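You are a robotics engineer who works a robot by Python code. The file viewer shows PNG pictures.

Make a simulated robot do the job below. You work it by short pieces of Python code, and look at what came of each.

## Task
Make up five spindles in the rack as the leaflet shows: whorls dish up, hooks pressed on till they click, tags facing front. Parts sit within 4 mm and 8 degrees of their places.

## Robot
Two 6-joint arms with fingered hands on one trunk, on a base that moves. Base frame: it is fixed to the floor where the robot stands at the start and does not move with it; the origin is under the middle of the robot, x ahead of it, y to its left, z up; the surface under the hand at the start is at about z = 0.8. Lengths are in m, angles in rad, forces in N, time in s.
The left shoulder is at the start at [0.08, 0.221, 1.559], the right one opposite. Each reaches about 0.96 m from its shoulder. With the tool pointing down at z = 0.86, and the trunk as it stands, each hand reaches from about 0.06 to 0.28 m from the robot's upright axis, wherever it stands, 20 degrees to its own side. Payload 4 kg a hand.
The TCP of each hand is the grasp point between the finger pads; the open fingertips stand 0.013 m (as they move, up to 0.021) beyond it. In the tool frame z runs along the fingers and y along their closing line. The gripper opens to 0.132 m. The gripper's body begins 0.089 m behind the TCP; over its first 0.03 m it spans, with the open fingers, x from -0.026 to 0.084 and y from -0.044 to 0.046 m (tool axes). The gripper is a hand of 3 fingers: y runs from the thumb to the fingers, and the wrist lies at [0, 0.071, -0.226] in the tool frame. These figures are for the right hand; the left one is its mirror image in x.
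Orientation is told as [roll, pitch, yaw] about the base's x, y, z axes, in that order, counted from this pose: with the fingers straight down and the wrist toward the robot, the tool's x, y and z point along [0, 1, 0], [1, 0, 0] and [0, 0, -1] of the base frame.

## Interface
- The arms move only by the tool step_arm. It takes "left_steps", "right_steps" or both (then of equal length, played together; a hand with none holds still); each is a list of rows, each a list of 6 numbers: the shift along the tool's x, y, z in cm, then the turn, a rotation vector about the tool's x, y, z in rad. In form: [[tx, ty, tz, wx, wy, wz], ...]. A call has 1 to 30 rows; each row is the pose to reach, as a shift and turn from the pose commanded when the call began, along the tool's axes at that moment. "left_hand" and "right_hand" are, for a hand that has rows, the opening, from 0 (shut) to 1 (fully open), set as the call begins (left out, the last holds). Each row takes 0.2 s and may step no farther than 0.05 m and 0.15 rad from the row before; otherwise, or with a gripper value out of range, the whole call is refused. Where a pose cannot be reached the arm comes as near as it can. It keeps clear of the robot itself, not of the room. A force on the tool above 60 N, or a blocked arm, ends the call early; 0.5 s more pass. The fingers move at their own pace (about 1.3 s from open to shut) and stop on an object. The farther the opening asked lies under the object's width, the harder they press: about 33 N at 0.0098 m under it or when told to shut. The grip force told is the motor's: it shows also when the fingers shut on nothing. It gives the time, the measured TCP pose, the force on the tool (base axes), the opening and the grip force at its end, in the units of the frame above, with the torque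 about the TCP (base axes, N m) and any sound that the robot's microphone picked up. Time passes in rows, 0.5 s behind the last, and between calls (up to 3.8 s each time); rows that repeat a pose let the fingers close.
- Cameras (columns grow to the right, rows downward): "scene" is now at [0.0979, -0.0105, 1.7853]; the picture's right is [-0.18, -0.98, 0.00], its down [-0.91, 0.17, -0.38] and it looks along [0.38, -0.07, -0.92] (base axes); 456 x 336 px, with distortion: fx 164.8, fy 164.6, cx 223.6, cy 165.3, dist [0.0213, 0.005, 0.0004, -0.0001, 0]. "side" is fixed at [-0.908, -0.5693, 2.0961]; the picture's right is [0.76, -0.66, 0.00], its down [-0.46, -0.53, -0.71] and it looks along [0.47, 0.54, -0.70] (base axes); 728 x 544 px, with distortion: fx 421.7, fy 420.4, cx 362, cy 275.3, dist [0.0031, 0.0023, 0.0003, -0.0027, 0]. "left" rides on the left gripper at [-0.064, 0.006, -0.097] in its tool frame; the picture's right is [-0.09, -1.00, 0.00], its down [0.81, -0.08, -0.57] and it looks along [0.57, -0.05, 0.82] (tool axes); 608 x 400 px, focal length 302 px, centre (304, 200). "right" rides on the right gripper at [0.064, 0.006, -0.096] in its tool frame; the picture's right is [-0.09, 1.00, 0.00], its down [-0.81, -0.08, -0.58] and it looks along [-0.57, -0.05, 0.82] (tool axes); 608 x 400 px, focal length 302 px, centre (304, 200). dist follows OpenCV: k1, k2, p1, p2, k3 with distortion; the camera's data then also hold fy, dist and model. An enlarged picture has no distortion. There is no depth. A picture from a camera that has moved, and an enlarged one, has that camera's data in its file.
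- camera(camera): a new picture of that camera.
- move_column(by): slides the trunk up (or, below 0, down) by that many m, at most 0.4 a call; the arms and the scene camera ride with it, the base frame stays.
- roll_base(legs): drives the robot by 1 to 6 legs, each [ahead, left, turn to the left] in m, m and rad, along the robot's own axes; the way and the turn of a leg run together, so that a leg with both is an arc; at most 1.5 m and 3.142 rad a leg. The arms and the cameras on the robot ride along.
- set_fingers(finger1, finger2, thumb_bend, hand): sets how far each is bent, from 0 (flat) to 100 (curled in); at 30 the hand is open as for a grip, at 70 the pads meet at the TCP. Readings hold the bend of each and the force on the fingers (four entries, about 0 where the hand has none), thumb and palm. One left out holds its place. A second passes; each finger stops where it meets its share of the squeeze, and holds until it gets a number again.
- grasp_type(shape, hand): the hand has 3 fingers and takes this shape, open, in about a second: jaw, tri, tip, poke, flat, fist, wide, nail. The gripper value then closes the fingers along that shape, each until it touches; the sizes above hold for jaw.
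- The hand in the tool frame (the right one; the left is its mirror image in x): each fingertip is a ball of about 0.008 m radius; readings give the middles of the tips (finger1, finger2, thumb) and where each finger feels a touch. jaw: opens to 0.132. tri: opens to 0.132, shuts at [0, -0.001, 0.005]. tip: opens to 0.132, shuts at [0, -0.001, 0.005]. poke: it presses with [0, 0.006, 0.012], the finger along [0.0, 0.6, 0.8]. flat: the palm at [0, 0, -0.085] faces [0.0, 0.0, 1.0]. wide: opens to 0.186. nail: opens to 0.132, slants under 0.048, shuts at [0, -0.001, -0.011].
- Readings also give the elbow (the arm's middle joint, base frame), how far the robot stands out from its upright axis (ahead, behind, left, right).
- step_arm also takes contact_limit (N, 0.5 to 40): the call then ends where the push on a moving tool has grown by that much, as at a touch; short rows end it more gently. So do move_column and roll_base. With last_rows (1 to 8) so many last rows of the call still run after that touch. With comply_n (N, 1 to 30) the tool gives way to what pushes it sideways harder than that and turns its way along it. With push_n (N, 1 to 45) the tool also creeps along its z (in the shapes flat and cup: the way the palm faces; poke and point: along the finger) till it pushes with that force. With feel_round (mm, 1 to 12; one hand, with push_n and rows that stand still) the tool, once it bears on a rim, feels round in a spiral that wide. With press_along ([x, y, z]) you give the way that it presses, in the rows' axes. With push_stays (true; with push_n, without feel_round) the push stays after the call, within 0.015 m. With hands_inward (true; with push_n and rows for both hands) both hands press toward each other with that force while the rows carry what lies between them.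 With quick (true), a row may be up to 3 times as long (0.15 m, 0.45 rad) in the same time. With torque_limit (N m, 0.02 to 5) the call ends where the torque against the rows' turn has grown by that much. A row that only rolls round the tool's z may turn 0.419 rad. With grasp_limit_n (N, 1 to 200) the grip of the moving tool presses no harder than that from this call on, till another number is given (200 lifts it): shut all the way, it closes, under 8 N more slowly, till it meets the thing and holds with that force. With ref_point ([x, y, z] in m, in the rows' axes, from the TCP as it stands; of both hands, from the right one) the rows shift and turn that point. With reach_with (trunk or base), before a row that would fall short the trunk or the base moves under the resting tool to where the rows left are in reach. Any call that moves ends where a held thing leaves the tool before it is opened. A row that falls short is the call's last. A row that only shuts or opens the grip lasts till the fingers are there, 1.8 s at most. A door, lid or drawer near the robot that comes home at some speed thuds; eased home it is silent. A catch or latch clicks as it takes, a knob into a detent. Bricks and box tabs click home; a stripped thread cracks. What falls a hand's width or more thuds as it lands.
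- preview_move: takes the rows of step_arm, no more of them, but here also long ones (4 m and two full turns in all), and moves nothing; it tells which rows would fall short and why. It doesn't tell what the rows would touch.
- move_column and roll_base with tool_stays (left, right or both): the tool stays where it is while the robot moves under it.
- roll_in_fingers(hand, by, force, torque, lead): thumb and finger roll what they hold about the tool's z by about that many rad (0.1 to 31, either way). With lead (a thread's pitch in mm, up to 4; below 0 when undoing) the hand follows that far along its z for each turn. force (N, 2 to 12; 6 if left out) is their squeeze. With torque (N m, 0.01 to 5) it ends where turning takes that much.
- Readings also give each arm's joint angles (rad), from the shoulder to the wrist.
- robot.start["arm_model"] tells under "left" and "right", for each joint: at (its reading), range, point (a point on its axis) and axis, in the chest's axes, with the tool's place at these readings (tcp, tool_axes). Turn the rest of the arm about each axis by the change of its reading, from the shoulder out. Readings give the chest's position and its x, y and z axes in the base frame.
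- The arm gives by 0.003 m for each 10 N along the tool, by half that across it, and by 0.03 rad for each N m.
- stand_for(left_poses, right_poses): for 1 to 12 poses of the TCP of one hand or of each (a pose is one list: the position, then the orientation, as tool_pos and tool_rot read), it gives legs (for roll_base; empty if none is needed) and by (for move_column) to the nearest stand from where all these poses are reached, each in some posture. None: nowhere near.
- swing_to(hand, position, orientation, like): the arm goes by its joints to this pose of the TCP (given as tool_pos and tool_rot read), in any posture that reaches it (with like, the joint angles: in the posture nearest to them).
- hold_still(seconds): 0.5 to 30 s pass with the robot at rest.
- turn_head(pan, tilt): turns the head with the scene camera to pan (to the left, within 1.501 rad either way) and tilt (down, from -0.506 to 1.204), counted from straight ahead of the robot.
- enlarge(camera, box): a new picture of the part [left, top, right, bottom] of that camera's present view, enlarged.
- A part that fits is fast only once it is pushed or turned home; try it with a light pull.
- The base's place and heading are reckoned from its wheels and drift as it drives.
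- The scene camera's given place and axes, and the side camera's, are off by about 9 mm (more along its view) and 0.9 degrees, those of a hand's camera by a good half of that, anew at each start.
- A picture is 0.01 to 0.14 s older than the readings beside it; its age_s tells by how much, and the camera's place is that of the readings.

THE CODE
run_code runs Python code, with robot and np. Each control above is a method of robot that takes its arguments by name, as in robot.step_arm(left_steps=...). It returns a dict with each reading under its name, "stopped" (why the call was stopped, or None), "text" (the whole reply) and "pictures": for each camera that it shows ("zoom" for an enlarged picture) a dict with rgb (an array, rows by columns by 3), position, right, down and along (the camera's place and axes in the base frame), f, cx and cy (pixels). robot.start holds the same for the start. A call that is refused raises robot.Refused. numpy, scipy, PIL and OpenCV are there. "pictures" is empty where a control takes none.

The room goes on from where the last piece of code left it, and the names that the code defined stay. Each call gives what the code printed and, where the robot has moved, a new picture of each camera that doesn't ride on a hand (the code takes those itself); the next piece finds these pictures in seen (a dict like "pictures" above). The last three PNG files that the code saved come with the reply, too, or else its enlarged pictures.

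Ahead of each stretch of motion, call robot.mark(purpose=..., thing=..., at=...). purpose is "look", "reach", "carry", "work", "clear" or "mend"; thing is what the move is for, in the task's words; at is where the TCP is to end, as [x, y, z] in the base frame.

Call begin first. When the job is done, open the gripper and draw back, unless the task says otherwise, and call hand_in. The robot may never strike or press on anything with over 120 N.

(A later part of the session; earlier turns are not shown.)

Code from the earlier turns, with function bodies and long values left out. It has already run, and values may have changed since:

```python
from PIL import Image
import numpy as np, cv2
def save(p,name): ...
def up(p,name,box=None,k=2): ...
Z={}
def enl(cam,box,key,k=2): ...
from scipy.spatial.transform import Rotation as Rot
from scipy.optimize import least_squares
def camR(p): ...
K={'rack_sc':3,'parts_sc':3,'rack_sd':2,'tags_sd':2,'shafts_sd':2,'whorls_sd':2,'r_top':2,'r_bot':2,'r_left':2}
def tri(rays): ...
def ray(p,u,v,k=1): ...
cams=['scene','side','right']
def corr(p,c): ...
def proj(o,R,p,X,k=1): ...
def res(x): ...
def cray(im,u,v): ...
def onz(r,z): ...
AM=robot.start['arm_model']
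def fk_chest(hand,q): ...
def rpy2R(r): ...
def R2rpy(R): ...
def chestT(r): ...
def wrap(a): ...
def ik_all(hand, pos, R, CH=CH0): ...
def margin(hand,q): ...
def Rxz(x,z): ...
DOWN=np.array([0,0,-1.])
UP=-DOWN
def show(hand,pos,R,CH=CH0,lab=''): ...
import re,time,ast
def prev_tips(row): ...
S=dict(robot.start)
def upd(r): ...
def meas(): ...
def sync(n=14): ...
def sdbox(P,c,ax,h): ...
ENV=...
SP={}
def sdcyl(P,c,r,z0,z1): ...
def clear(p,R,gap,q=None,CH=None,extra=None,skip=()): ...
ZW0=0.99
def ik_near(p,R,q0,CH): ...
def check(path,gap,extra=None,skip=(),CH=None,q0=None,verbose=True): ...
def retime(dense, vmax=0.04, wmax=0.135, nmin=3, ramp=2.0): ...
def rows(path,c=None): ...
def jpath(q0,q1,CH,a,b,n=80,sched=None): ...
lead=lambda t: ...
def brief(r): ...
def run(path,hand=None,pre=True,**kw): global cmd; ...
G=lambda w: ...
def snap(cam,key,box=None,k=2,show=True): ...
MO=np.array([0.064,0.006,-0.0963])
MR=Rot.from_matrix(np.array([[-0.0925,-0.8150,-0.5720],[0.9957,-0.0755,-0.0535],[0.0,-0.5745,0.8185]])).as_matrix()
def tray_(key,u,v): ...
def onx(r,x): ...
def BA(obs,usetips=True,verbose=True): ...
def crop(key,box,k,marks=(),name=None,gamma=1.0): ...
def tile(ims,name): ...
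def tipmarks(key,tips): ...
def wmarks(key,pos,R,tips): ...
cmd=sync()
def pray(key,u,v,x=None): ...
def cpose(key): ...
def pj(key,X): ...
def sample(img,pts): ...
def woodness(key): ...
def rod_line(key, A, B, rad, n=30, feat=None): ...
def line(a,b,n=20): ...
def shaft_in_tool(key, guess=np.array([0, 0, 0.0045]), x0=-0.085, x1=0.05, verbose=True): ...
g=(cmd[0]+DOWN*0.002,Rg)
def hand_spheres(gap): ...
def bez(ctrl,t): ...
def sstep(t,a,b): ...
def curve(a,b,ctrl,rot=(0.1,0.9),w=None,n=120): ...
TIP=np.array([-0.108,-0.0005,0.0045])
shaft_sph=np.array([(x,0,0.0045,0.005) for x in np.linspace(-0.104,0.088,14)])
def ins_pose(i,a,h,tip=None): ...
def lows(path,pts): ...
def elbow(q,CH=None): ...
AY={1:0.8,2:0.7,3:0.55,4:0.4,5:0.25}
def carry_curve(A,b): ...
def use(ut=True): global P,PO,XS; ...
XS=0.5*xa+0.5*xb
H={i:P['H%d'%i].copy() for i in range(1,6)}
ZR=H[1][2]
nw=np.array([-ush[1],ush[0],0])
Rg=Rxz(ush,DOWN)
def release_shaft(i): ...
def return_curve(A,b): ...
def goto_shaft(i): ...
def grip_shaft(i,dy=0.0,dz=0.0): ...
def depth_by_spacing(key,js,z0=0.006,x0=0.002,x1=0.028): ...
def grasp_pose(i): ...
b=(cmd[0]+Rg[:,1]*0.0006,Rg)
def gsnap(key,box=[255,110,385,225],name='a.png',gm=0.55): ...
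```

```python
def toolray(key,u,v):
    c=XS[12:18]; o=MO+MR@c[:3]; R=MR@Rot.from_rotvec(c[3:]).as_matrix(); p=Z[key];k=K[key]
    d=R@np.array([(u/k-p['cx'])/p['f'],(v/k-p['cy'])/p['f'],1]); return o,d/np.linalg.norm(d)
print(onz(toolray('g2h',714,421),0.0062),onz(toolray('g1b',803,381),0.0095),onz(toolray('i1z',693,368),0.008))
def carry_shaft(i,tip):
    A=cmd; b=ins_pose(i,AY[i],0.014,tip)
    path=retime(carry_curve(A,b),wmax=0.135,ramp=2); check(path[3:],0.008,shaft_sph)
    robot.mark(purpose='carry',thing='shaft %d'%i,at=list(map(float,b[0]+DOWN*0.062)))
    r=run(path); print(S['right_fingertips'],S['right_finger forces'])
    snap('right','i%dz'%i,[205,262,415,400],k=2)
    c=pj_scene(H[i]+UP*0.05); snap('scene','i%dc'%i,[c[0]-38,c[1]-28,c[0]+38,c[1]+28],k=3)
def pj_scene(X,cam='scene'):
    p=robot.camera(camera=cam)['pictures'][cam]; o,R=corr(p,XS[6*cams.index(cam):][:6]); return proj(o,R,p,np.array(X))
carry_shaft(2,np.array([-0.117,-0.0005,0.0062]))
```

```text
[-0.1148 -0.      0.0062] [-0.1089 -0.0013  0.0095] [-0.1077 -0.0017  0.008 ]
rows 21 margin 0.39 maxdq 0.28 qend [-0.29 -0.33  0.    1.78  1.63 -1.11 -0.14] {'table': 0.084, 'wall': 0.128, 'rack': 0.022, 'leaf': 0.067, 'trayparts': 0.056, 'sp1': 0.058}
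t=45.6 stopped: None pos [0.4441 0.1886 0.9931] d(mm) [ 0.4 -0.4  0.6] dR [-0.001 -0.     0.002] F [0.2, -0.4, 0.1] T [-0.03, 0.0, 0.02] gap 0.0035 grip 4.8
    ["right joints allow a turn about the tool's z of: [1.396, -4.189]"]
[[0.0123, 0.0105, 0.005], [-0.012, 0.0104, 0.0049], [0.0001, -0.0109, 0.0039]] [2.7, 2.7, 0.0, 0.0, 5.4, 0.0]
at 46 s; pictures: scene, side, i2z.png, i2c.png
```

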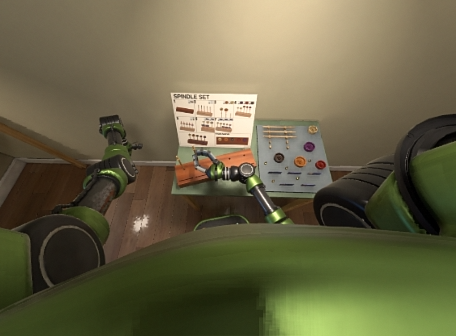

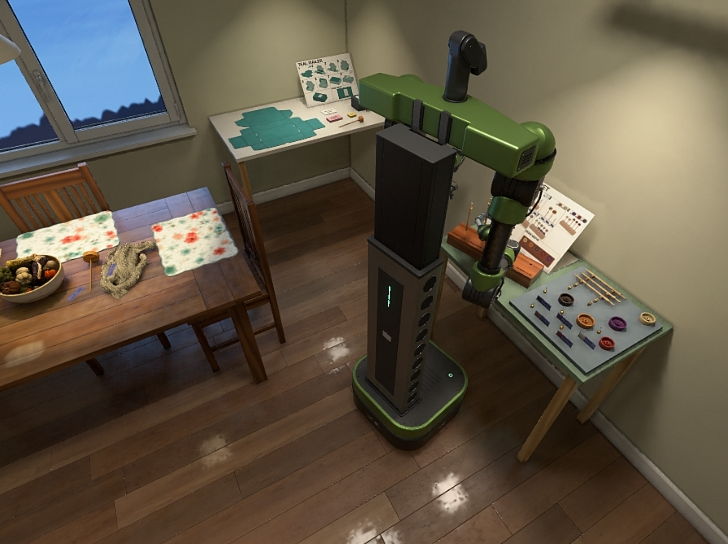

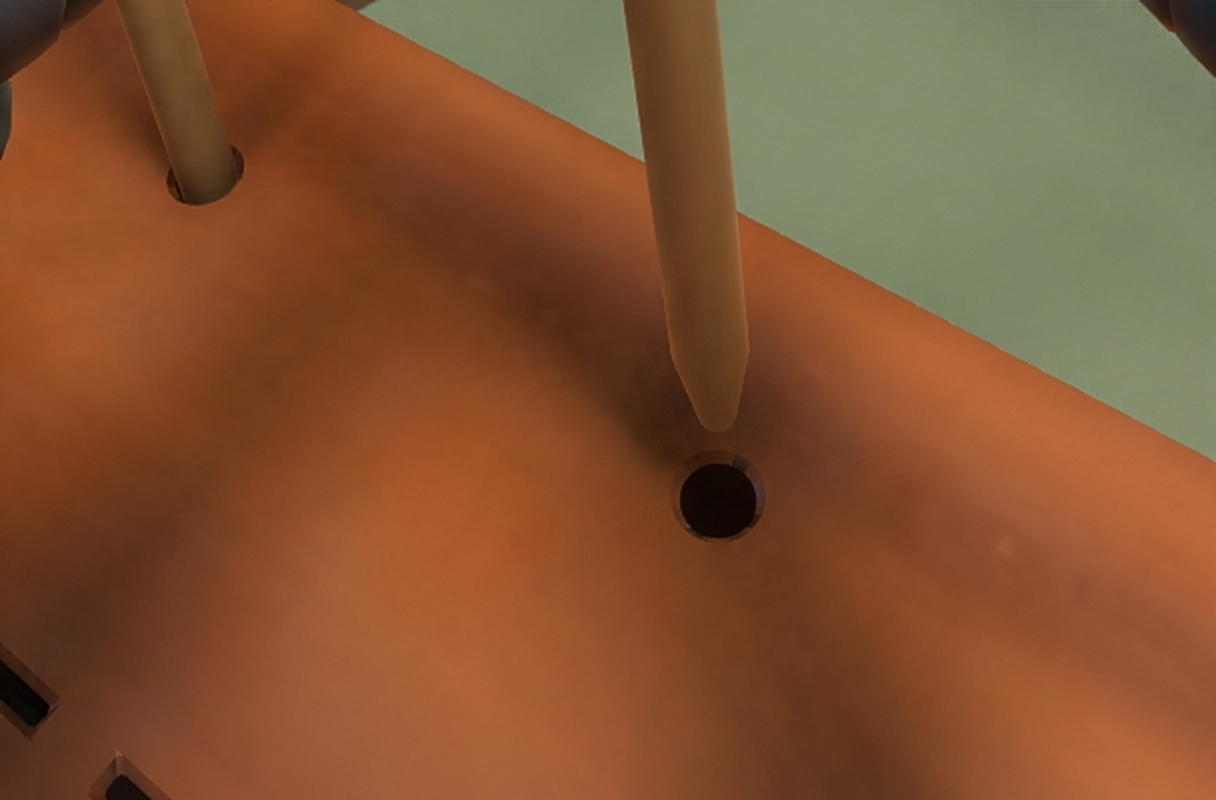

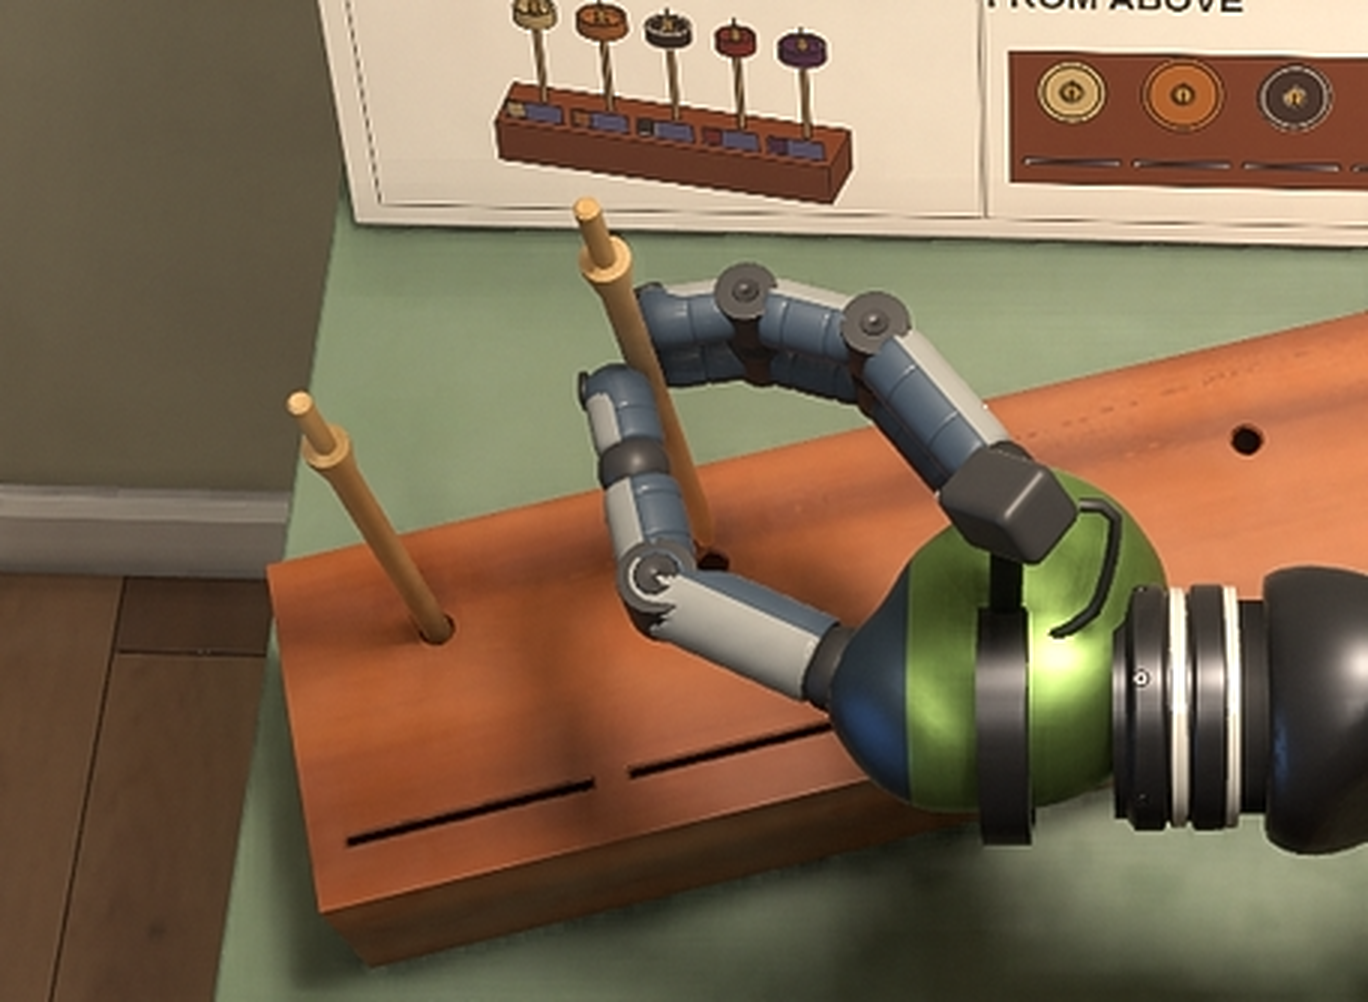

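```python
def insert_shaft(i,tipuv,holeuv,L):
    key='i%dz'%i; A=cmd
    tip=onx(toolray(key,*tipuv),-L); hx=-(0.5*(A[0][2]+meas()[0][2])-ZR)
    hole=onx(toolray(key,*holeuv),hx); dl=A[1]@np.array([0,hole[1]-tip[1],hole[2]-tip[2]]); h=tip[0]-hx
    print('tip',tip,'hole',hole,'dl',dl,'h',h)
    n=int(np.ceil((h+0.053)/0.005))
    path=[(A[0]+dl*min(1,(k+1)/2)+DOWN*(h+0.053)*(k+1)/n,A[1]) for k in range(n)]
    r=run(path,contact_limit=2.5); print('depth',A[0][2]-cmd[0][2]-h); return r
r=insert_shaft(2,(718,423),(719,497),0.1148)
snap('right','i2d',k=2)
```

```text
tip [-0.1148  0.0004  0.006 ] hole [-0.1312 -0.0004  0.0069] dl [ 0.0003  0.0012 -0.    ] h 0.01643001062966576
t=49.2 stopped: stopped in row 14 (right hand): the force on the tool changed by as much as was asked; the commanded pose now lies on the row's line, as far along as the tool got pos [0.4444 0.1896 0.9268] d(mm) [ 0.6 -0.9 -0.4] dR [-0.001 -0.     0.002] F [-0.1, 0.2, 0.1] T [0.0, 0.02, 0.0] gap 0.0032 grip 4.6
    ["right joints allow a turn about the tool's z of: [1.222, -4.189]", "stopped in row 14 (right hand): the force on the tool changed by as much as was asked; the commanded pose now lies on the row's line, as far along as the tool got"]
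depth 0.04887526425092503
at 49 s; pictures: scene, side, i2d.png
```

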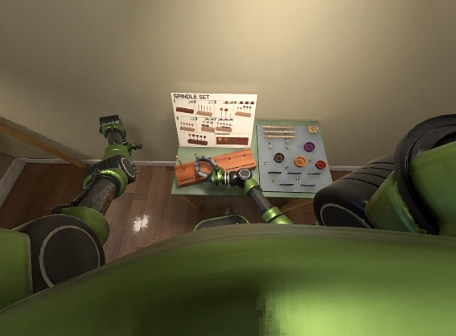

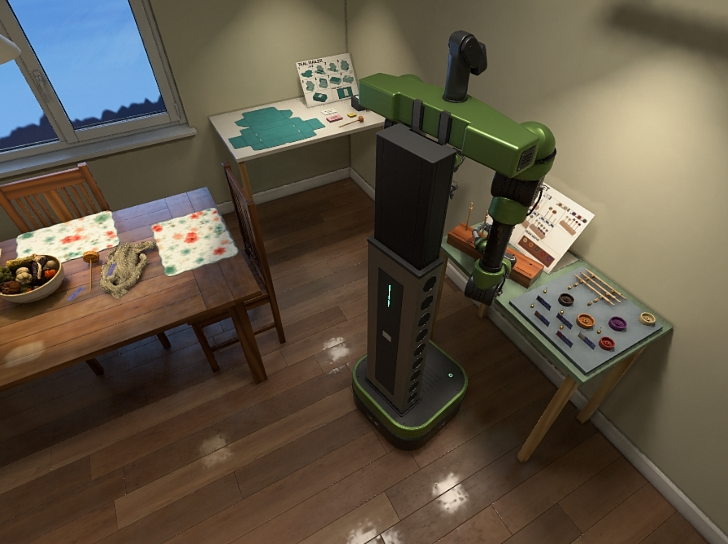

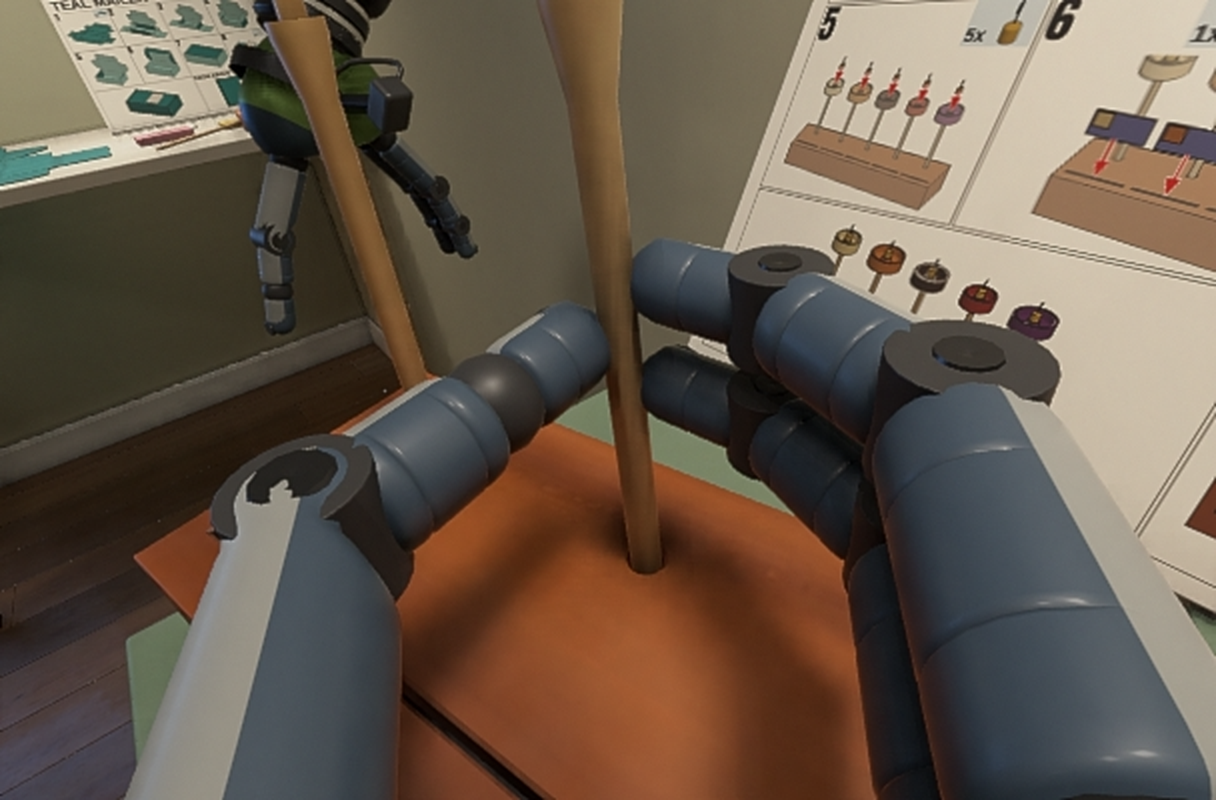

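```python
def gray(key): return cv2.cvtColor(np.asarray(Z[key]['rgb']).astype(np.uint8),cv2.COLOR_RGB2GRAY).astype(np.float32)
def match(k0,k1,c,hw=(28,22),s=14,up_=4):
    a=cv2.resize(woodness(k0).astype(np.float32),None,fx=up_,fy=up_,interpolation=cv2.INTER_CUBIC); b=cv2.resize(woodness(k1).astype(np.float32),None,fx=up_,fy=up_,interpolation=cv2.INTER_CUBIC)
    u,v=c; T=a[(v-hw[1])*up_:(v+hw[1])*up_,(u-hw[0])*up_:(u+hw[0])*up_]; I=b[(v-hw[1]-s)*up_:(v+hw[1]+s)*up_,(u-hw[0]-s)*up_:(u+hw[0]+s)*up_]
    m=cv2.matchTemplate(I,T,cv2.TM_CCOEFF_NORMED); j,i=np.unravel_index(m.argmax(),m.shape); return np.array([i/up_-s,j/up_-s]),m.max()
def rel_to_ref(key,ref='g2i'):
    cs=[(405,75),(386,268)]; X=[onz(toolray(ref,2*u,2*v),0.009) for u,v in cs]; ms=[match(ref,key,c,hw=(32,24) if c[1]<100 else (22,20)) for c in cs]
    c=XS[12:18]; o=MO+MR@c[:3]; R=MR@Rot.from_rotvec(c[3:]).as_matrix()
    s=least_squares(lambda d:np.concatenate([proj(o,R,Z[key],x+d)-(np.array(cc)+m[0]) for x,cc,m in zip(X,cs,ms)]),np.zeros(3),x_scale=1e-3)
    print('scene shift in tool (mm) vs good grip',np.round(s.x*1000,2),[round(float(m[1]),2) for m in ms],np.round(s.fun,1)); return s.x
def goto_shaft(i):
    b=grasp_pose(i); b0=(b[0]+UP*0.025,b[1]); path=retime(return_curve(cmd,b0),wmax=0.138,ramp=2); check(path[:-3],0.0175)
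    robot.mark(purpose='reach',thing='shaft %d'%i,at=list(map(float,b[0])))
    run(path); key='p%d'%i; snap('right',key,k=2,show=False)
    f,X,cc=shaft_in_tool(key,np.array([0,0,0.031]),x0=0.0,x1=0.05); dy=np.clip(np.polyval(f,0.01)+0.0004,-0.002,0.002)
    b=(b[0]+Rg[:,1]*dy,b[1]); run(retime(line(cmd,b),vmax=0.009,ramp=1))
    snap('right','q%d'%i,k=2); return rel_to_ref('q%d'%i)
SP[2]=(1.012,0)
release_shaft(2)
dd=goto_shaft(3)
```

```text
t=51.5 stopped: None pos [0.4171 0.1674 0.9268] d(mm) [ 0.1 -0.5 -0.4] dR [-0.001 -0.     0.004] F [-0.3, -0.8, 0.1] T [0.03, 0.0, -0.02] gap 0.0163 grip 0.0
    ["right joints allow a turn about the tool's z of: [1.396, -4.189]"]
rows 21 margin 0.18 maxdq 0.22 qend [ 0.45  0.2   0.    1.67  0.2  -1.15  2.83] {'table': 0.065, 'wall': 0.088, 'rack': 0.047, 'leaf': 0.07, 'trayparts': 0.036, 'sp1': 0.088, 'sp2': 0.028}
right hand would fall short: row 8, 9, 10, 11, 12, 13, 14, 15, 16, 17, 18, 19, 20, 21, 22, 23, 24 (row 8: the arm would meet the robot's body; short by 0.018 m and 0.07 rad; another posture of the arm reaches the last pose; with reach_with the robot looks for a place from which the rows are in reach)
right fingertips at the last pose, as now bent (base frame): [[0.541, -0.312, 0.858], [0.546, -0.288, 0.858], [0.577, -0.308, 0.86]]
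Traceback (most recent call last):
  File "code48", line 21, in <module>
    dd=goto_shaft(3)
  File "code48", line 15, in goto_shaft
    run(path); key='p%d'%i; snap('right',key,k=2,show=False)
    ~~~^^^^^^
  File "code18", line 16, in run
    if 'every row is in reach' not in t: print(t); raise RuntimeError('preview')
                                                   ^^^^^^^^^^^^^^^^^^^^^^^^^^^^^
RuntimeError: preview
at 52 s; pictures: scene, side
```

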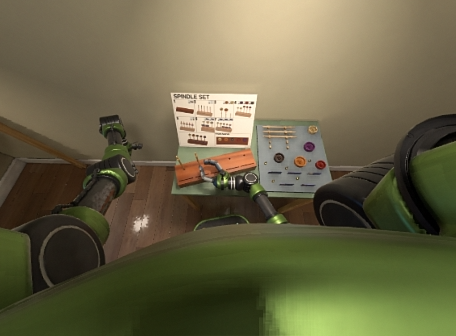

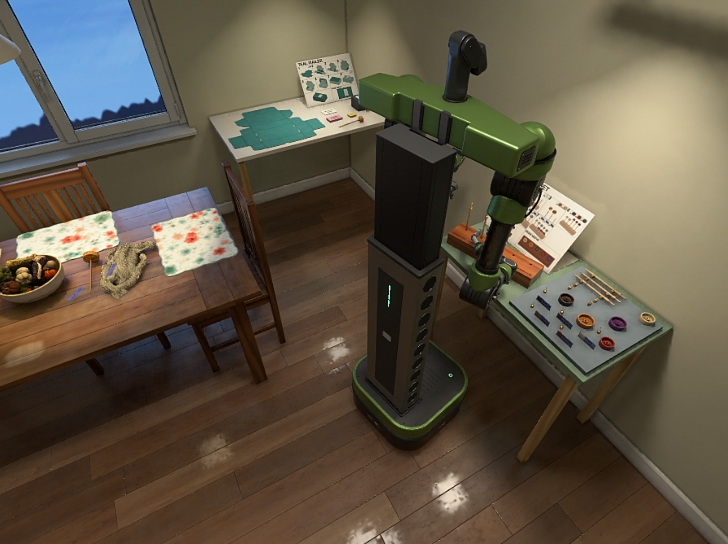

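```python
b=grasp_pose(3); b0=(b[0]+UP*0.025,b[1]); path=retime(return_curve(cmd,b0),wmax=0.138,ramp=2); qq=check(path,0.0175)
for k in range(4,12): print(k+1,qq[k][[0,1,3]],elbow(qq[k])[0])
CH=chestT(S)
for i in (3,4,5):
    for a in (0.1,0.3,0.5,0.7,0.85):
        out=[]
        for h,bk in ((0.014,0),(-0.05,0.035)):
            p_,R_=ins_pose(i,a,h); q=[q for q in ik_all('right',p_-R_[:,2]*bk,R_,CH) if q[5]<0][0]; out.append('q5 %.2f el %s'%(q[5],np.round(elbow(q)[0][:2],3)))
        print(i,a,out)
```

```text
rows 24 margin 0.14 maxdq 0.22 qend [ 0.47  0.22  0.    1.48  0.19 -1.03  2.84] {'table': 0.051, 'wall': 0.086, 'rack': 0.047, 'leaf': 0.07, 'trayparts': 0.007, 'sp1': 0.088, 'sp2': 0.028}
5 [ 0.1264 -0.4428  1.8463] [-0.0476 -0.0648  1.0856]
6 [ 0.1999 -0.4353  1.8902] [-0.0435 -0.0562  1.0846]
7 [ 0.2587 -0.4211  1.9293] [-0.037  -0.0504  1.0829]
8 [ 0.3047 -0.4009  1.9639] [-0.0285 -0.0473  1.0806]
9 [ 0.3397 -0.3752  1.9936] [-0.0185 -0.0467  1.0779]
10 [ 0.3659 -0.3441  2.0176] [-0.007  -0.0483  1.0749]
11 [ 0.3851 -0.3077  2.0352] [ 0.006  -0.0517  1.0718]
12 [ 0.399  -0.2663  2.0454] [ 0.0205 -0.0566  1.069 ]
3 0.1 ['q5 -0.31 el [-0.043 -0.158]', 'q5 -0.43 el [-0.036 -0.171]']
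3 0.3 ['q5 -0.72 el [-0.057 -0.123]', 'q5 -0.79 el [-0.062 -0.125]']
3 0.5 ['q5 -1.11 el [-0.042 -0.092]', 'q5 -1.21 el [-0.047 -0.083]']
3 0.7 ['q5 -1.44 el [-0.008 -0.077]', 'q5 -1.55 el [-0.007 -0.068]']
3 0.85 ['q5 -1.65 el [ 0.023 -0.075]', 'q5 -1.75 el [ 0.028 -0.07 ]']
4 0.1 ['q5 -0.73 el [-0.084 -0.097]', 'q5 -0.81 el [-0.087 -0.098]']
4 0.3 ['q5 -1.15 el [-0.063 -0.061]', 'q5 -1.27 el [-0.062 -0.047]']
4 0.5 ['q5 -1.49 el [-0.025 -0.05 ]', 'q5 -1.61 el [-0.019 -0.039]']
4 0.7 ['q5 -1.75 el [ 0.017 -0.058]', 'q5 -1.85 el [ 0.026 -0.054]']
4 0.85 ['q5 -1.92 el [ 0.049 -0.07 ]', 'q5 -2.00 el [ 0.061 -0.072]']
5 0.1 ['q5 -1.19 el [-0.059 -0.026]', 'q5 -1.31 el [-0.053 -0.011]']
5 0.3 ['q5 -1.52 el [-0.02  -0.025]', 'q5 -1.65 el [-0.009 -0.014]']
5 0.5 ['q5 -1.78 el [ 0.019 -0.042]', 'q5 -1.89 el [ 0.031 -0.041]']
5 0.7 ['q5 -1.99 el [ 0.058 -0.068]', 'q5 -2.08 el [ 0.071 -0.075]']
5 0.85 ['q5 -2.13 el [ 0.088 -0.088]', 'q5 -2.19 el [ 0.103 -0.101]']
at 52 s; pictures: none, as the robot has not moved
```

```python
from scipy.optimize import minimize
_m=AM['right']; SHc=np.array(_m['point'][1]); L1=np.linalg.norm(np.array(_m['point'][3])-SHc); L2=np.linalg.norm(np.array(_m['point'][5])-np.array(_m['point'][3]))
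RG=np.array(_m['range']); WL=np.array([0,0.0707,-0.2256]); HA=np.array([0,-0.6383,0.7698]); HB=np.array([0,0.7698,0.6383])
def fik(Ps,Rs,chest=None,q6ref=None):
    # fast IK (elbow down, wrist bent negative), arrays of poses
    ch=np.array(S['chest position'] if chest is None else chest); sh=ch+SHc
    W=Ps+Rs@WL; d=W-sh; D=np.linalg.norm(d,axis=1); over=np.maximum(D-(L1+L2-0.01),0); D=np.minimum(D,L1+L2-0.01)
    az=np.arctan2(d[:,1],d[:,0]); q3=np.arccos((D*D-L1*L1-L2*L2)/(2*L1*L2)); q1=np.arctan2(np.hypot(d[:,0],d[:,1]),-d[:,2])-np.arctan2(L2*np.sin(q3),L1+L2*np.cos(q3))
    r=np.stack([np.cos(az),np.sin(az),0*az],1); l=np.stack([-np.sin(az),np.cos(az),0*az],1)
    E=sh+L1*(np.sin(q1)[:,None]*r+np.cos(q1)[:,None]*DOWN); f=np.sin(q1+q3)[:,None]*r+np.cos(q1+q3)[:,None]*DOWN; dn=np.cross(l,f)
    h=Rs@HA; q5=-np.arccos(np.clip((h*f).sum(1),-1,1)); q4=np.unwrap(np.arctan2((h*l).sum(1),(h*dn).sum(1)))
    l2=np.cross(f,h); l2/=np.linalg.norm(l2,axis=1)[:,None]; X=Rs[:,:,0]
    q6=np.unwrap(np.arctan2((np.cross(l2,X)*h).sum(1),(l2*X).sum(1)))
    if q6ref is not None: q6=q6+2*np.pi*np.round((q6ref-q6[0])/(2*np.pi))
    Q=np.stack([-az,q1,0*az,q3,q4,q5,q6],1)
    cx,cy=ch[0]-0.063,ch[1]-0.093; eb=np.full(len(Ps),9.)
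    for t in (0,0.035,0.07):
        C=E+0.08*l-t*r; a=C[:,0]-cx; b=cy-C[:,1]; eb=np.minimum(eb,np.where((a>0)&(b>0),np.hypot(a,b),np.maximum(a,b)))
    idx=[0,1,3,4,5,6]; jm=np.minimum(Q-RG[:,0],RG[:,1]-Q)[:,idx].min(1)-over*10
    return Q,E,W,eb,jm
def arr(path): return np.array([p for p,R in path]),np.array([R for p,R in path])
Q,E,W,eb,jm=fik(*arr(path),q6ref=S['right_joint angles'][6]); print(Q[[0,7,-1]],qq[0],qq[7],np.round(eb,3))
def env_clear(Ps,Rs,L,E,W,skip=()):
    Pt=Ps[:,None,:]+np.einsum('nij,kj->nki',Rs,L[:,:3]); arm=np.stack([E*(1-t)+W*t for t in (0,.25,.5,.75)],1)
    Pt=np.concatenate([Pt,arm],1); rad=np.concatenate([L[:,3],[0.095,0.065,0.05,0.055]]); F=Pt.reshape(-1,3); out={}
    for k,f in ENV.items():
        if k not in skip: out[k]=(f(F).reshape(len(Ps),-1)-rad).min(1)
    for i,(zt,wr) in SP.items():
        if 'sp%d'%i in skip: continue
        d=sdcyl(F,H[i],0.008,0.86,zt)
        if wr: d=np.minimum(d,sdcyl(F,H[i],wr+0.003,ZW0,ZW0+0.021))
        out['sp%d'%i]=(d.reshape(len(Ps),-1)-rad).min(1)
    return out
from math import comb
def plan(A,B,pre,post,gap,extra=None,w=None,rot=(0.08,0.9),want=0.035,m0=None,verbose=True,rotfree=True,wmax=0.135,vmax=0.04,ramp=2):
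    L=hand_spheres(gap); L=L if extra is None else np.vstack([L,extra])
    w=Rot.from_matrix(A[1].T@B[1]).as_rotvec() if w is None else w
    s0=pre[-1] if pre else A[0]; s1=post[0] if post else B[0]
    m0=np.array([s0*2/3+s1/3,s0/3+s1*2/3]) if m0 is None else np.array(m0); q6=S['right_joint angles'][6]
    def gen(x,n):
        t=np.linspace(0,1,n); C=np.array([A[0]]+list(pre)+list(m0+x[:6].reshape(2,3)*0.1)+list(post)+[B[0]]); N=len(C)-1
        Bm=np.stack([comb(N,k)*t**k*(1-t)**(N-k) for k in range(N+1)],1); s=sstep(t,*rot); s=s+x[9]*0.3*s*(1-s)
        Rs=A[1]@Rot.from_rotvec(s[:,None]*w).as_matrix()
        if rotfree: Rs=Rot.from_rotvec((4*s*(1-s))[:,None]*x[6:9]*0.3).as_matrix()@Rs
        return Bm@C,Rs,t
    def ev(x,n=36):
        Ps,Rs,t=gen(x,n); Q,E,W,eb,jm=fik(Ps,Rs,q6ref=q6); cl=env_clear(Ps,Rs,L,E,W); return Ps,Rs,t,Q,eb,jm,cl
    def need(v,wn,Ps): 
        d0=np.linalg.norm(Ps-Ps[0],axis=1); d1=np.linalg.norm(Ps-Ps[-1],axis=1); return np.minimum(wn,np.minimum(v[0]+0.2*d0,v[-1]+0.2*d1))
    def cost(x):
        Ps,Rs,t,Q,eb,jm,cl=ev(x); c=np.linalg.norm(np.diff(Ps,axis=0),axis=1).sum()+0.15*np.linalg.norm(np.diff(Q,axis=0),axis=1).sum()+0.01*(x**2).sum()
        c+=400*(np.maximum(need(eb,0.02,Ps)-eb,0)**2).sum()+10*(np.maximum(min(0.12,jm[0],jm[-1])-jm,0)**2).sum()
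        for k,v in cl.items(): c+=400*(np.maximum(need(v,want,Ps)-v,0)**2).sum()
        return c
    s=minimize(cost,np.zeros(10),method='L-BFGS-B',options=dict(maxiter=60,eps=1e-4))
    Ps,Rs,t=gen(s.x,150); path=retime(list(zip(Ps,Rs)),wmax=wmax,vmax=vmax,ramp=ramp); path[-1]=B
    if verbose:
        Ps,Rs=arr(path); Q,E,W,eb,jm=fik(Ps,Rs,q6ref=q6); cl=env_clear(Ps,Rs,L,E,W)
        print('rows',len(path),'elbow %.3f jm %.2f dq %.2f'%(eb.min(),jm.min(),np.abs(np.diff(Q,axis=0)).max()),'qend',np.round(Q[-1],2),{k:(round(float(v[2:-2].min()),3)) for k,v in cl.items() if len(v)>4 and v[2:-2].min()<0.06})
    return path
def plan_return(i):
    A=cmd; b=grasp_pose(i); b0=(b[0]+UP*0.025,b[1]); back=-A[1][:,2]
    return plan(A,b0,[A[0]+back*0.02+UP*0.02+DOWN*0],[b0[0]+UP*0.1,b0[0]+UP*0.05],0.0175,rot=(0.03,0.87))
t0=time.time(); path=plan_return(3); print(time.time()-t0); print(arr(path)[0][::2].T); print(robot.preview_move(right_steps=rows(path))['text'].split('\n')[0])
```

```text
[[-0.2021 -0.2641  0.      1.4017  1.738  -1.2263 -0.4614]
 [ 0.3047 -0.2991 -0.      1.7527  1.6693 -1.0757  0.473 ]
 [ 0.4664  0.3196 -0.      1.2698  0.2045 -0.9236  2.8179]] [-0.2034 -0.3659  0.      1.613   1.6963 -1.2149 -0.344 ] [ 0.3047 -0.4009  0.      1.9639  1.6126 -1.0734  0.5971] [ 0.074  0.068  0.057  0.041  0.024  0.012  0.003 -0.002  0.002  0.016  0.031  0.047  0.065  0.084  0.104  0.124  0.145  0.166  0.186  0.205  0.224  0.233
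  0.231  0.231]
rows 25 elbow 0.019 jm 0.15 dq 0.17 qend [ 0.47  0.32 -0.    1.27  0.2  -0.92  2.82] {'rack': 0.035, 'leaf': 0.041, 'trayparts': 0.039, 'sp2': 0.032}
2.9616315364837646
[[ 0.416   0.428   0.4495  0.471   0.4907  0.5079  0.5224  0.5343  0.5437  0.5509  0.556   0.5592  0.5596]
 [ 0.1628  0.1357  0.0935  0.0463 -0.0035 -0.0545 -0.1051 -0.1537 -0.1989 -0.2392 -0.2732 -0.2988 -0.3034]
 [ 0.9308  0.9327  0.9298  0.9261  0.9232  0.9217  0.9214  0.9219  0.9221  0.9208  0.9151  0.8957  0.8638]]
every row is in reach
at 52 s; pictures: scene, side
```

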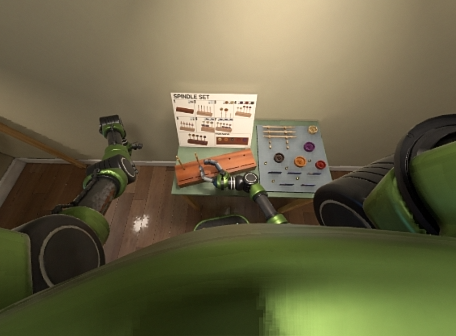

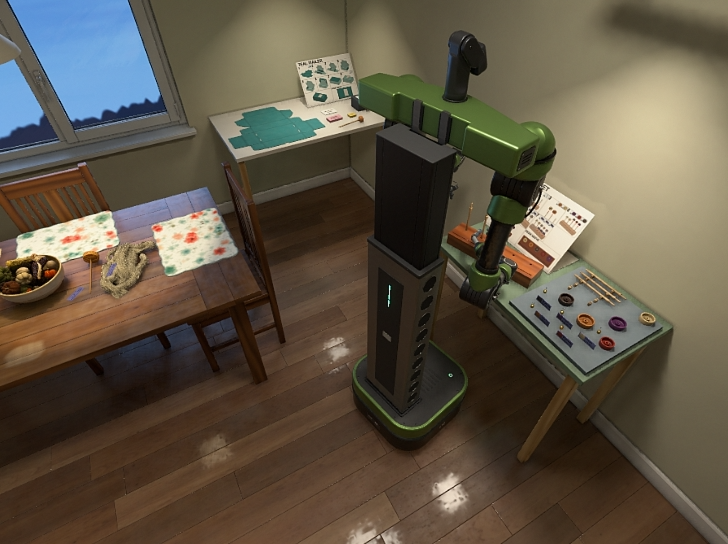

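```python
def fik(Ps,Rs,chest=None,q6ref=None):
    ch=np.array(S['chest position'] if chest is None else chest); sh=ch+SHc
    W=Ps+Rs@WL; d=W-sh; D=np.linalg.norm(d,axis=1); over=np.maximum(D-(L1+L2-0.006),0); D=np.minimum(D,L1+L2-0.006)
    az=np.arctan2(d[:,1],d[:,0]); g3=np.arccos((D*D-L1*L1-L2*L2)/(2*L1*L2)); g1=np.arctan2(np.hypot(d[:,0],d[:,1]),-d[:,2])-np.arctan2(L2*np.sin(g3),L1+L2*np.cos(g3))
    q1=g1-0.102; q3=g3+0.211
    r=np.stack([np.cos(az),np.sin(az),0*az],1); l=np.stack([-np.sin(az),np.cos(az),0*az],1)
    E=sh+L1*(np.sin(g1)[:,None]*r+np.cos(g1)[:,None]*DOWN); f=np.sin(q1+q3)[:,None]*r+np.cos(q1+q3)[:,None]*DOWN; dn=np.cross(l,f)
    h=Rs@HA; q5=-np.arccos(np.clip((h*f).sum(1),-1,1)); q4=np.unwrap(np.arctan2((h*l).sum(1),(h*dn).sum(1)))
    l2=np.cross(f,h); l2/=np.linalg.norm(l2,axis=1)[:,None]; X=Rs[:,:,0]
    q6=np.unwrap(np.arctan2((np.cross(l2,X)*h).sum(1),(l2*X).sum(1)))
    if q6ref is not None: q6=q6+2*np.pi*np.round((q6ref-q6[0])/(2*np.pi))
    Q=np.stack([-az,q1,0*az,q3,q4,q5,q6],1)
    cx,cy=ch[0]-0.063,ch[1]-0.093; eb=np.full(len(Ps),9.)
    for t in (0,0.035,0.07):
        C=E+0.08*l-t*r; a=C[:,0]-cx; b=cy-C[:,1]; eb=np.minimum(eb,np.where((a>0)&(b>0),np.hypot(a,b),np.maximum(a,b)))
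    idx=[0,1,3,4,5,6]; jm=np.minimum(Q-RG[:,0],RG[:,1]-Q)[:,idx].min(1)-over*10
    return Q,E,W,eb,jm
print(fik(*arr([cmd]))[0],S['right_joint angles'])
def plan_return(i):
    A=cmd; b=grasp_pose(i); b0=(b[0]+UP*0.025,b[1]); back=-A[1][:,2]
    return plan(A,b0,[A[0]+back*0.015+UP*0.02],[b0[0]+UP*0.1,b0[0]+UP*0.05],0.0175,rot=(0.03,0.87),want=0.05)
def goto_shaft(i):
    b=grasp_pose(i); path=plan_return(i)
    robot.mark(purpose='reach',thing='shaft %d'%i,at=list(map(float,b[0])))
    run(path); key='p%d'%i; snap('right',key,k=2,show=False)
    f,X,cc=shaft_in_tool(key,np.array([0,0,0.031]),x0=0.0,x1=0.05); dy=np.clip(np.polyval(f,0.01)+0.0004,-0.002,0.002)
    b=(b[0]+Rg[:,1]*dy,b[1]); run(retime(line(cmd,b),vmax=0.009,ramp=1))
    snap('right','q%d'%i,k=2); return rel_to_ref('q%d'%i)
dd=goto_shaft(3)
```

```text
[[-0.2273 -0.3495  0.      1.5841  1.7116 -1.189  -0.3634]] [-0.23, -0.36, 0.0, 1.597, 1.709, -1.196, -0.361]
rows 25 elbow 0.019 jm 0.13 dq 0.17 qend [ 0.47  0.22 -0.    1.48  0.19 -1.03  2.84] {'rack': 0.05, 'leaf': 0.05, 'trayparts': 0.039, 'sp2': 0.032}
t=57.0 stopped: None pos [ 0.559  -0.3058  0.8637] d(mm) [-0.6 -2.4 -0.1] dR [ 0.001 -0.003  0.003] F [0.4, 1.1, -0.5] T [-0.02, -0.02, -0.02] gap 0.0163 grip 0.0
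    ["right joints allow a turn about the tool's z of: [0.0, -2.094]"]
n 36 y(x) slope -0.0053 y0 1.09 mm radius 4.558
t=58.3 stopped: None pos [ 0.5604 -0.3039  0.8386] d(mm) [ 2.2 -0.8 -0.2] dR [ 0.001 -0.005  0.003] F [-0.1, -0.5, -0.3] T [0.0, 0.03, -0.01] gap 0.0163 grip 0.2
    ["right joints allow a turn about the tool's z of: [0.0, -2.443]"]
scene shift in tool (mm) vs good grip [-0.99  0.42 -0.68] [0.95, 0.98] [-0.2 -0.   0.3  0. ]
at 58 s; pictures: scene, side, q3.png
```

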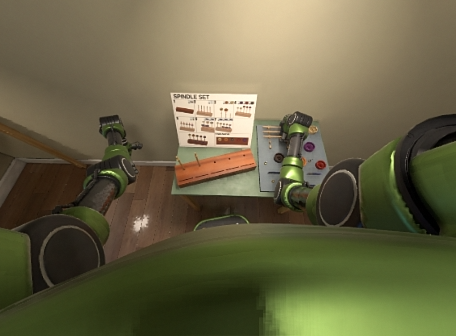

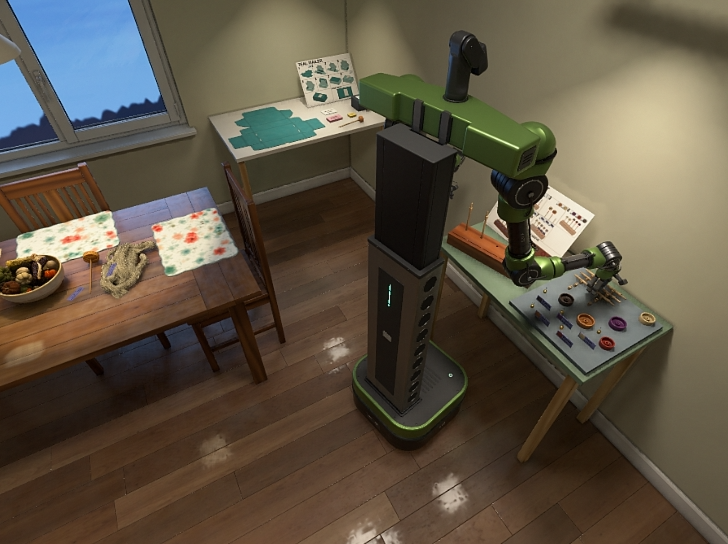

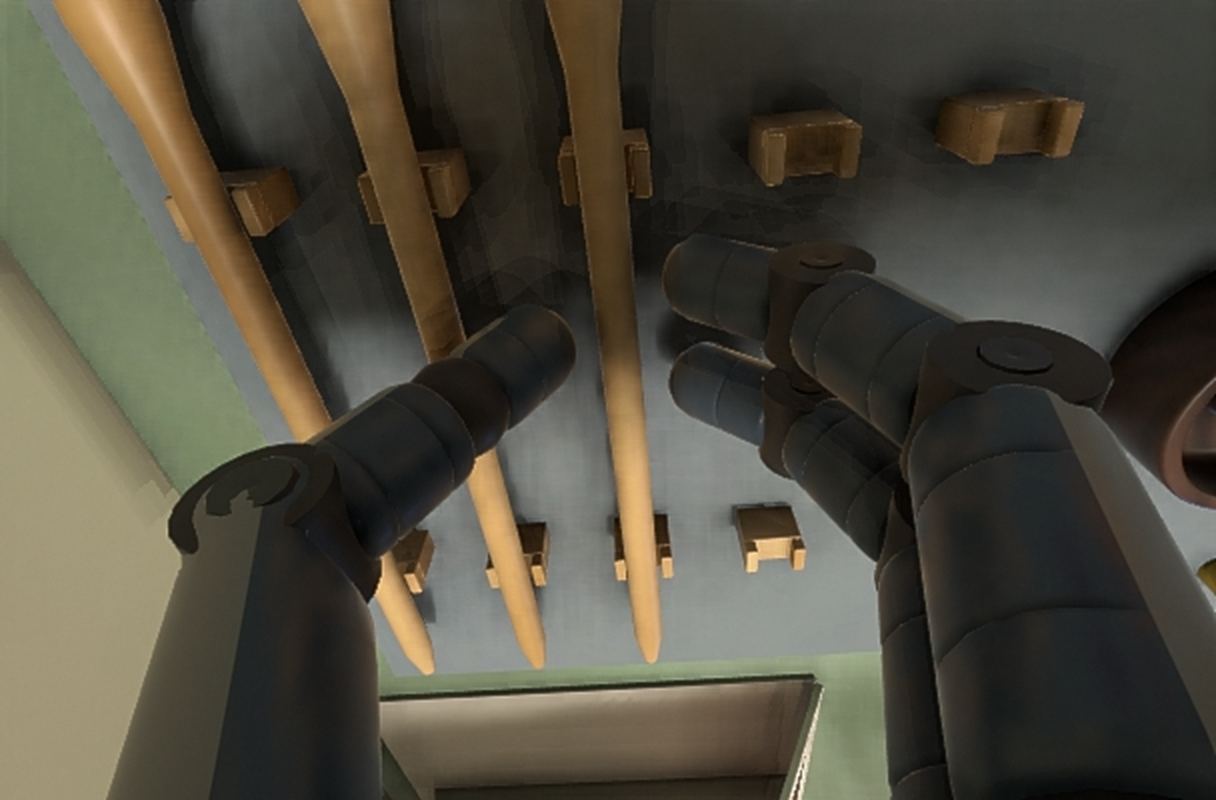

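```python
def close_shaft(i,dd):
    b=(cmd[0]+UP*float(np.clip(-dd[2],-0.0015,0.0015)),Rg)
    r=run([b]*3,hand=0.0,grasp_limit_n=5); print(S['right_fingertips'],S['right_finger forces'])
    snap('right','g%dh'%i,[205,262,415,400],k=2); snap('right','g%di'%i,k=2,show=False); rel_to_ref('g%di'%i)
    t=S['right_fingertips']; return (t[0][1]+t[1][1])/2-t[2][1]
sep=close_shaft(3,dd); print(sep)
```

```text
t=59.5 stopped: None pos [ 0.5606 -0.3036  0.8387] d(mm) [ 2.4 -0.5 -0.8] dR [ 0.001 -0.003  0.003] F [0.3, -0.2, -0.2] T [-0.01, -0.02, 0.0] gap 0.0035 grip 4.9
    ["right joints allow a turn about the tool's z of: [0.0, -2.443]"]
[[0.0122, 0.0105, 0.0063], [-0.012, 0.0098, 0.006], [0.0005, -0.0107, 0.0039]] [3.0, 2.9, 0.0, 0.1, 5.8, 0.0]
scene shift in tool (mm) vs good grip [-0.7   0.67 -0.64] [0.96, 0.98] [-0.4 -0.   0.5  0.1]
0.02085
at 60 s; pictures: scene, side, g3h.png
```

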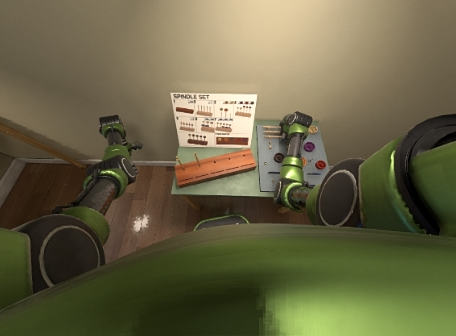

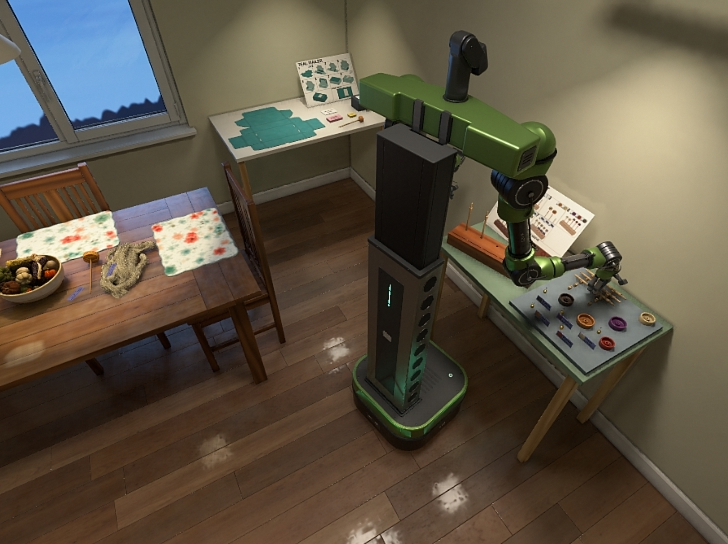

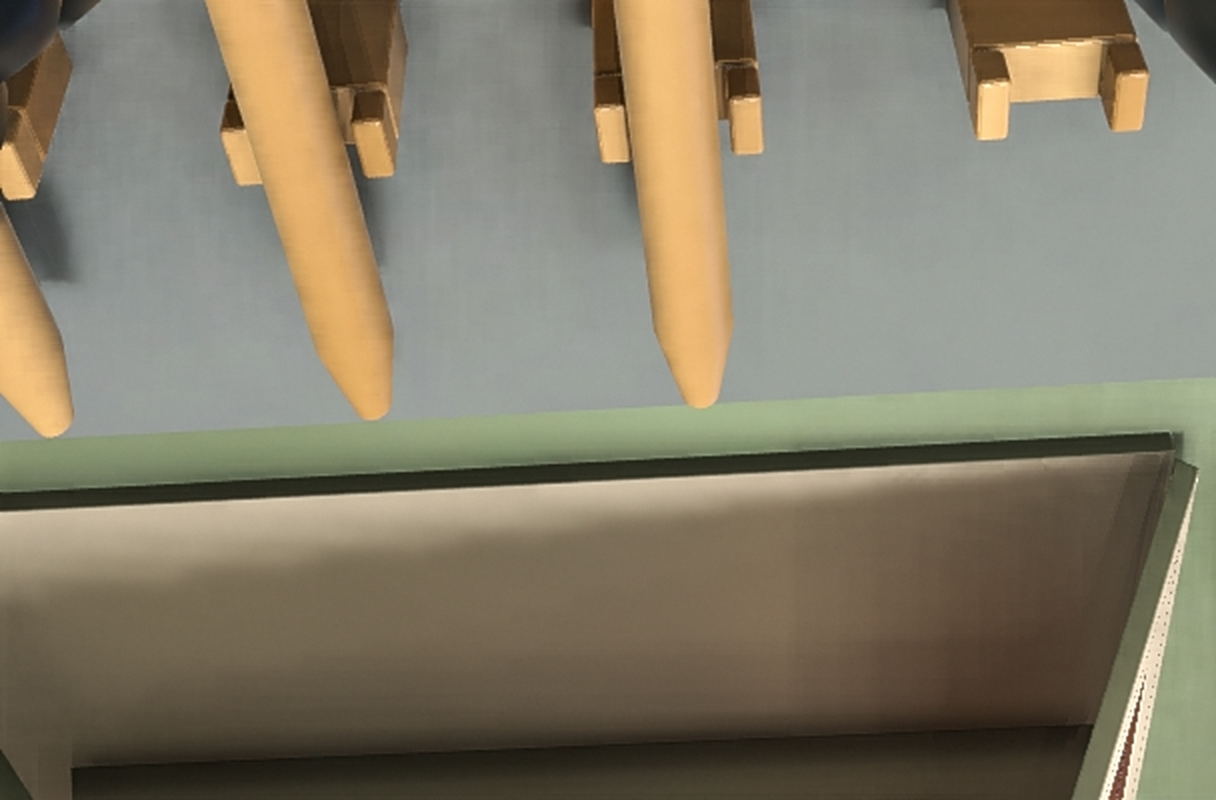

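```python
AY={3:0.7,4:0.68,5:0.5}
def carry_shaft(i,tip):
    A=cmd; b=ins_pose(i,AY[i],0.014,tip)
    path=plan(A,b,[A[0]+UP*0.06,A[0]+UP*0.12],[b[0]+UP*0.04],0.008,extra=shaft_sph,rot=(0.1,0.92),want=0.05)
    print(np.round(lows(path,[TIP,(0.089,0,0.0045)]),3),[np.round(p-A[0],4) for p,R in path[:2]])
    robot.mark(purpose='carry',thing='shaft %d'%i,at=list(map(float,b[0]+DOWN*0.062)))
    r=run(path); print(S['right_fingertips'],S['right_finger forces'])
    snap('right','i%dz'%i,[205,262,415,400],k=2)
tip=onz(toolray('g3h',701,399),0.0056); print(tip)
carry_shaft(3,tip)
```

```text
[-0.1096 -0.0011  0.0056]
rows 25 elbow 0.019 jm 0.15 dq 0.15 qend [ 0.04 -0.34 -0.    1.76  1.59 -1.44 -0.15] {'rack': 0.03, 'leaf': 0.053, 'trayparts': 0.035}
[0.844 0.868 0.885 0.895 0.903 0.909 0.914 0.917 0.92  0.921 0.921 0.921 0.92  0.918 0.915 0.912 0.909 0.906 0.904 0.901 0.899 0.897 0.893 0.885 0.877] [array([-0.    ,  0.0001,  0.009 ]), array([-0.0002,  0.0023,  0.0327])]
t=65.0 stopped: None pos [0.4513 0.1074 0.9854] d(mm) [1.3 0.5 0.4] dR [ 0.003  0.006 -0.   ] F [0.7, 0.5, -0.1] T [-0.03, 0.04, 0.04] gap 0.0024 grip 5.0
    ["right joints allow a turn about the tool's z of: [1.571, -3.84]"]
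[[0.0122, 0.0105, 0.0063], [-0.0122, 0.0086, 0.0051], [0.0005, -0.0107, 0.0039]] [2.9, 3.3, 0.0, 0.1, 6.1, 0.0]
at 65 s; pictures: scene, side, i3z.png
```

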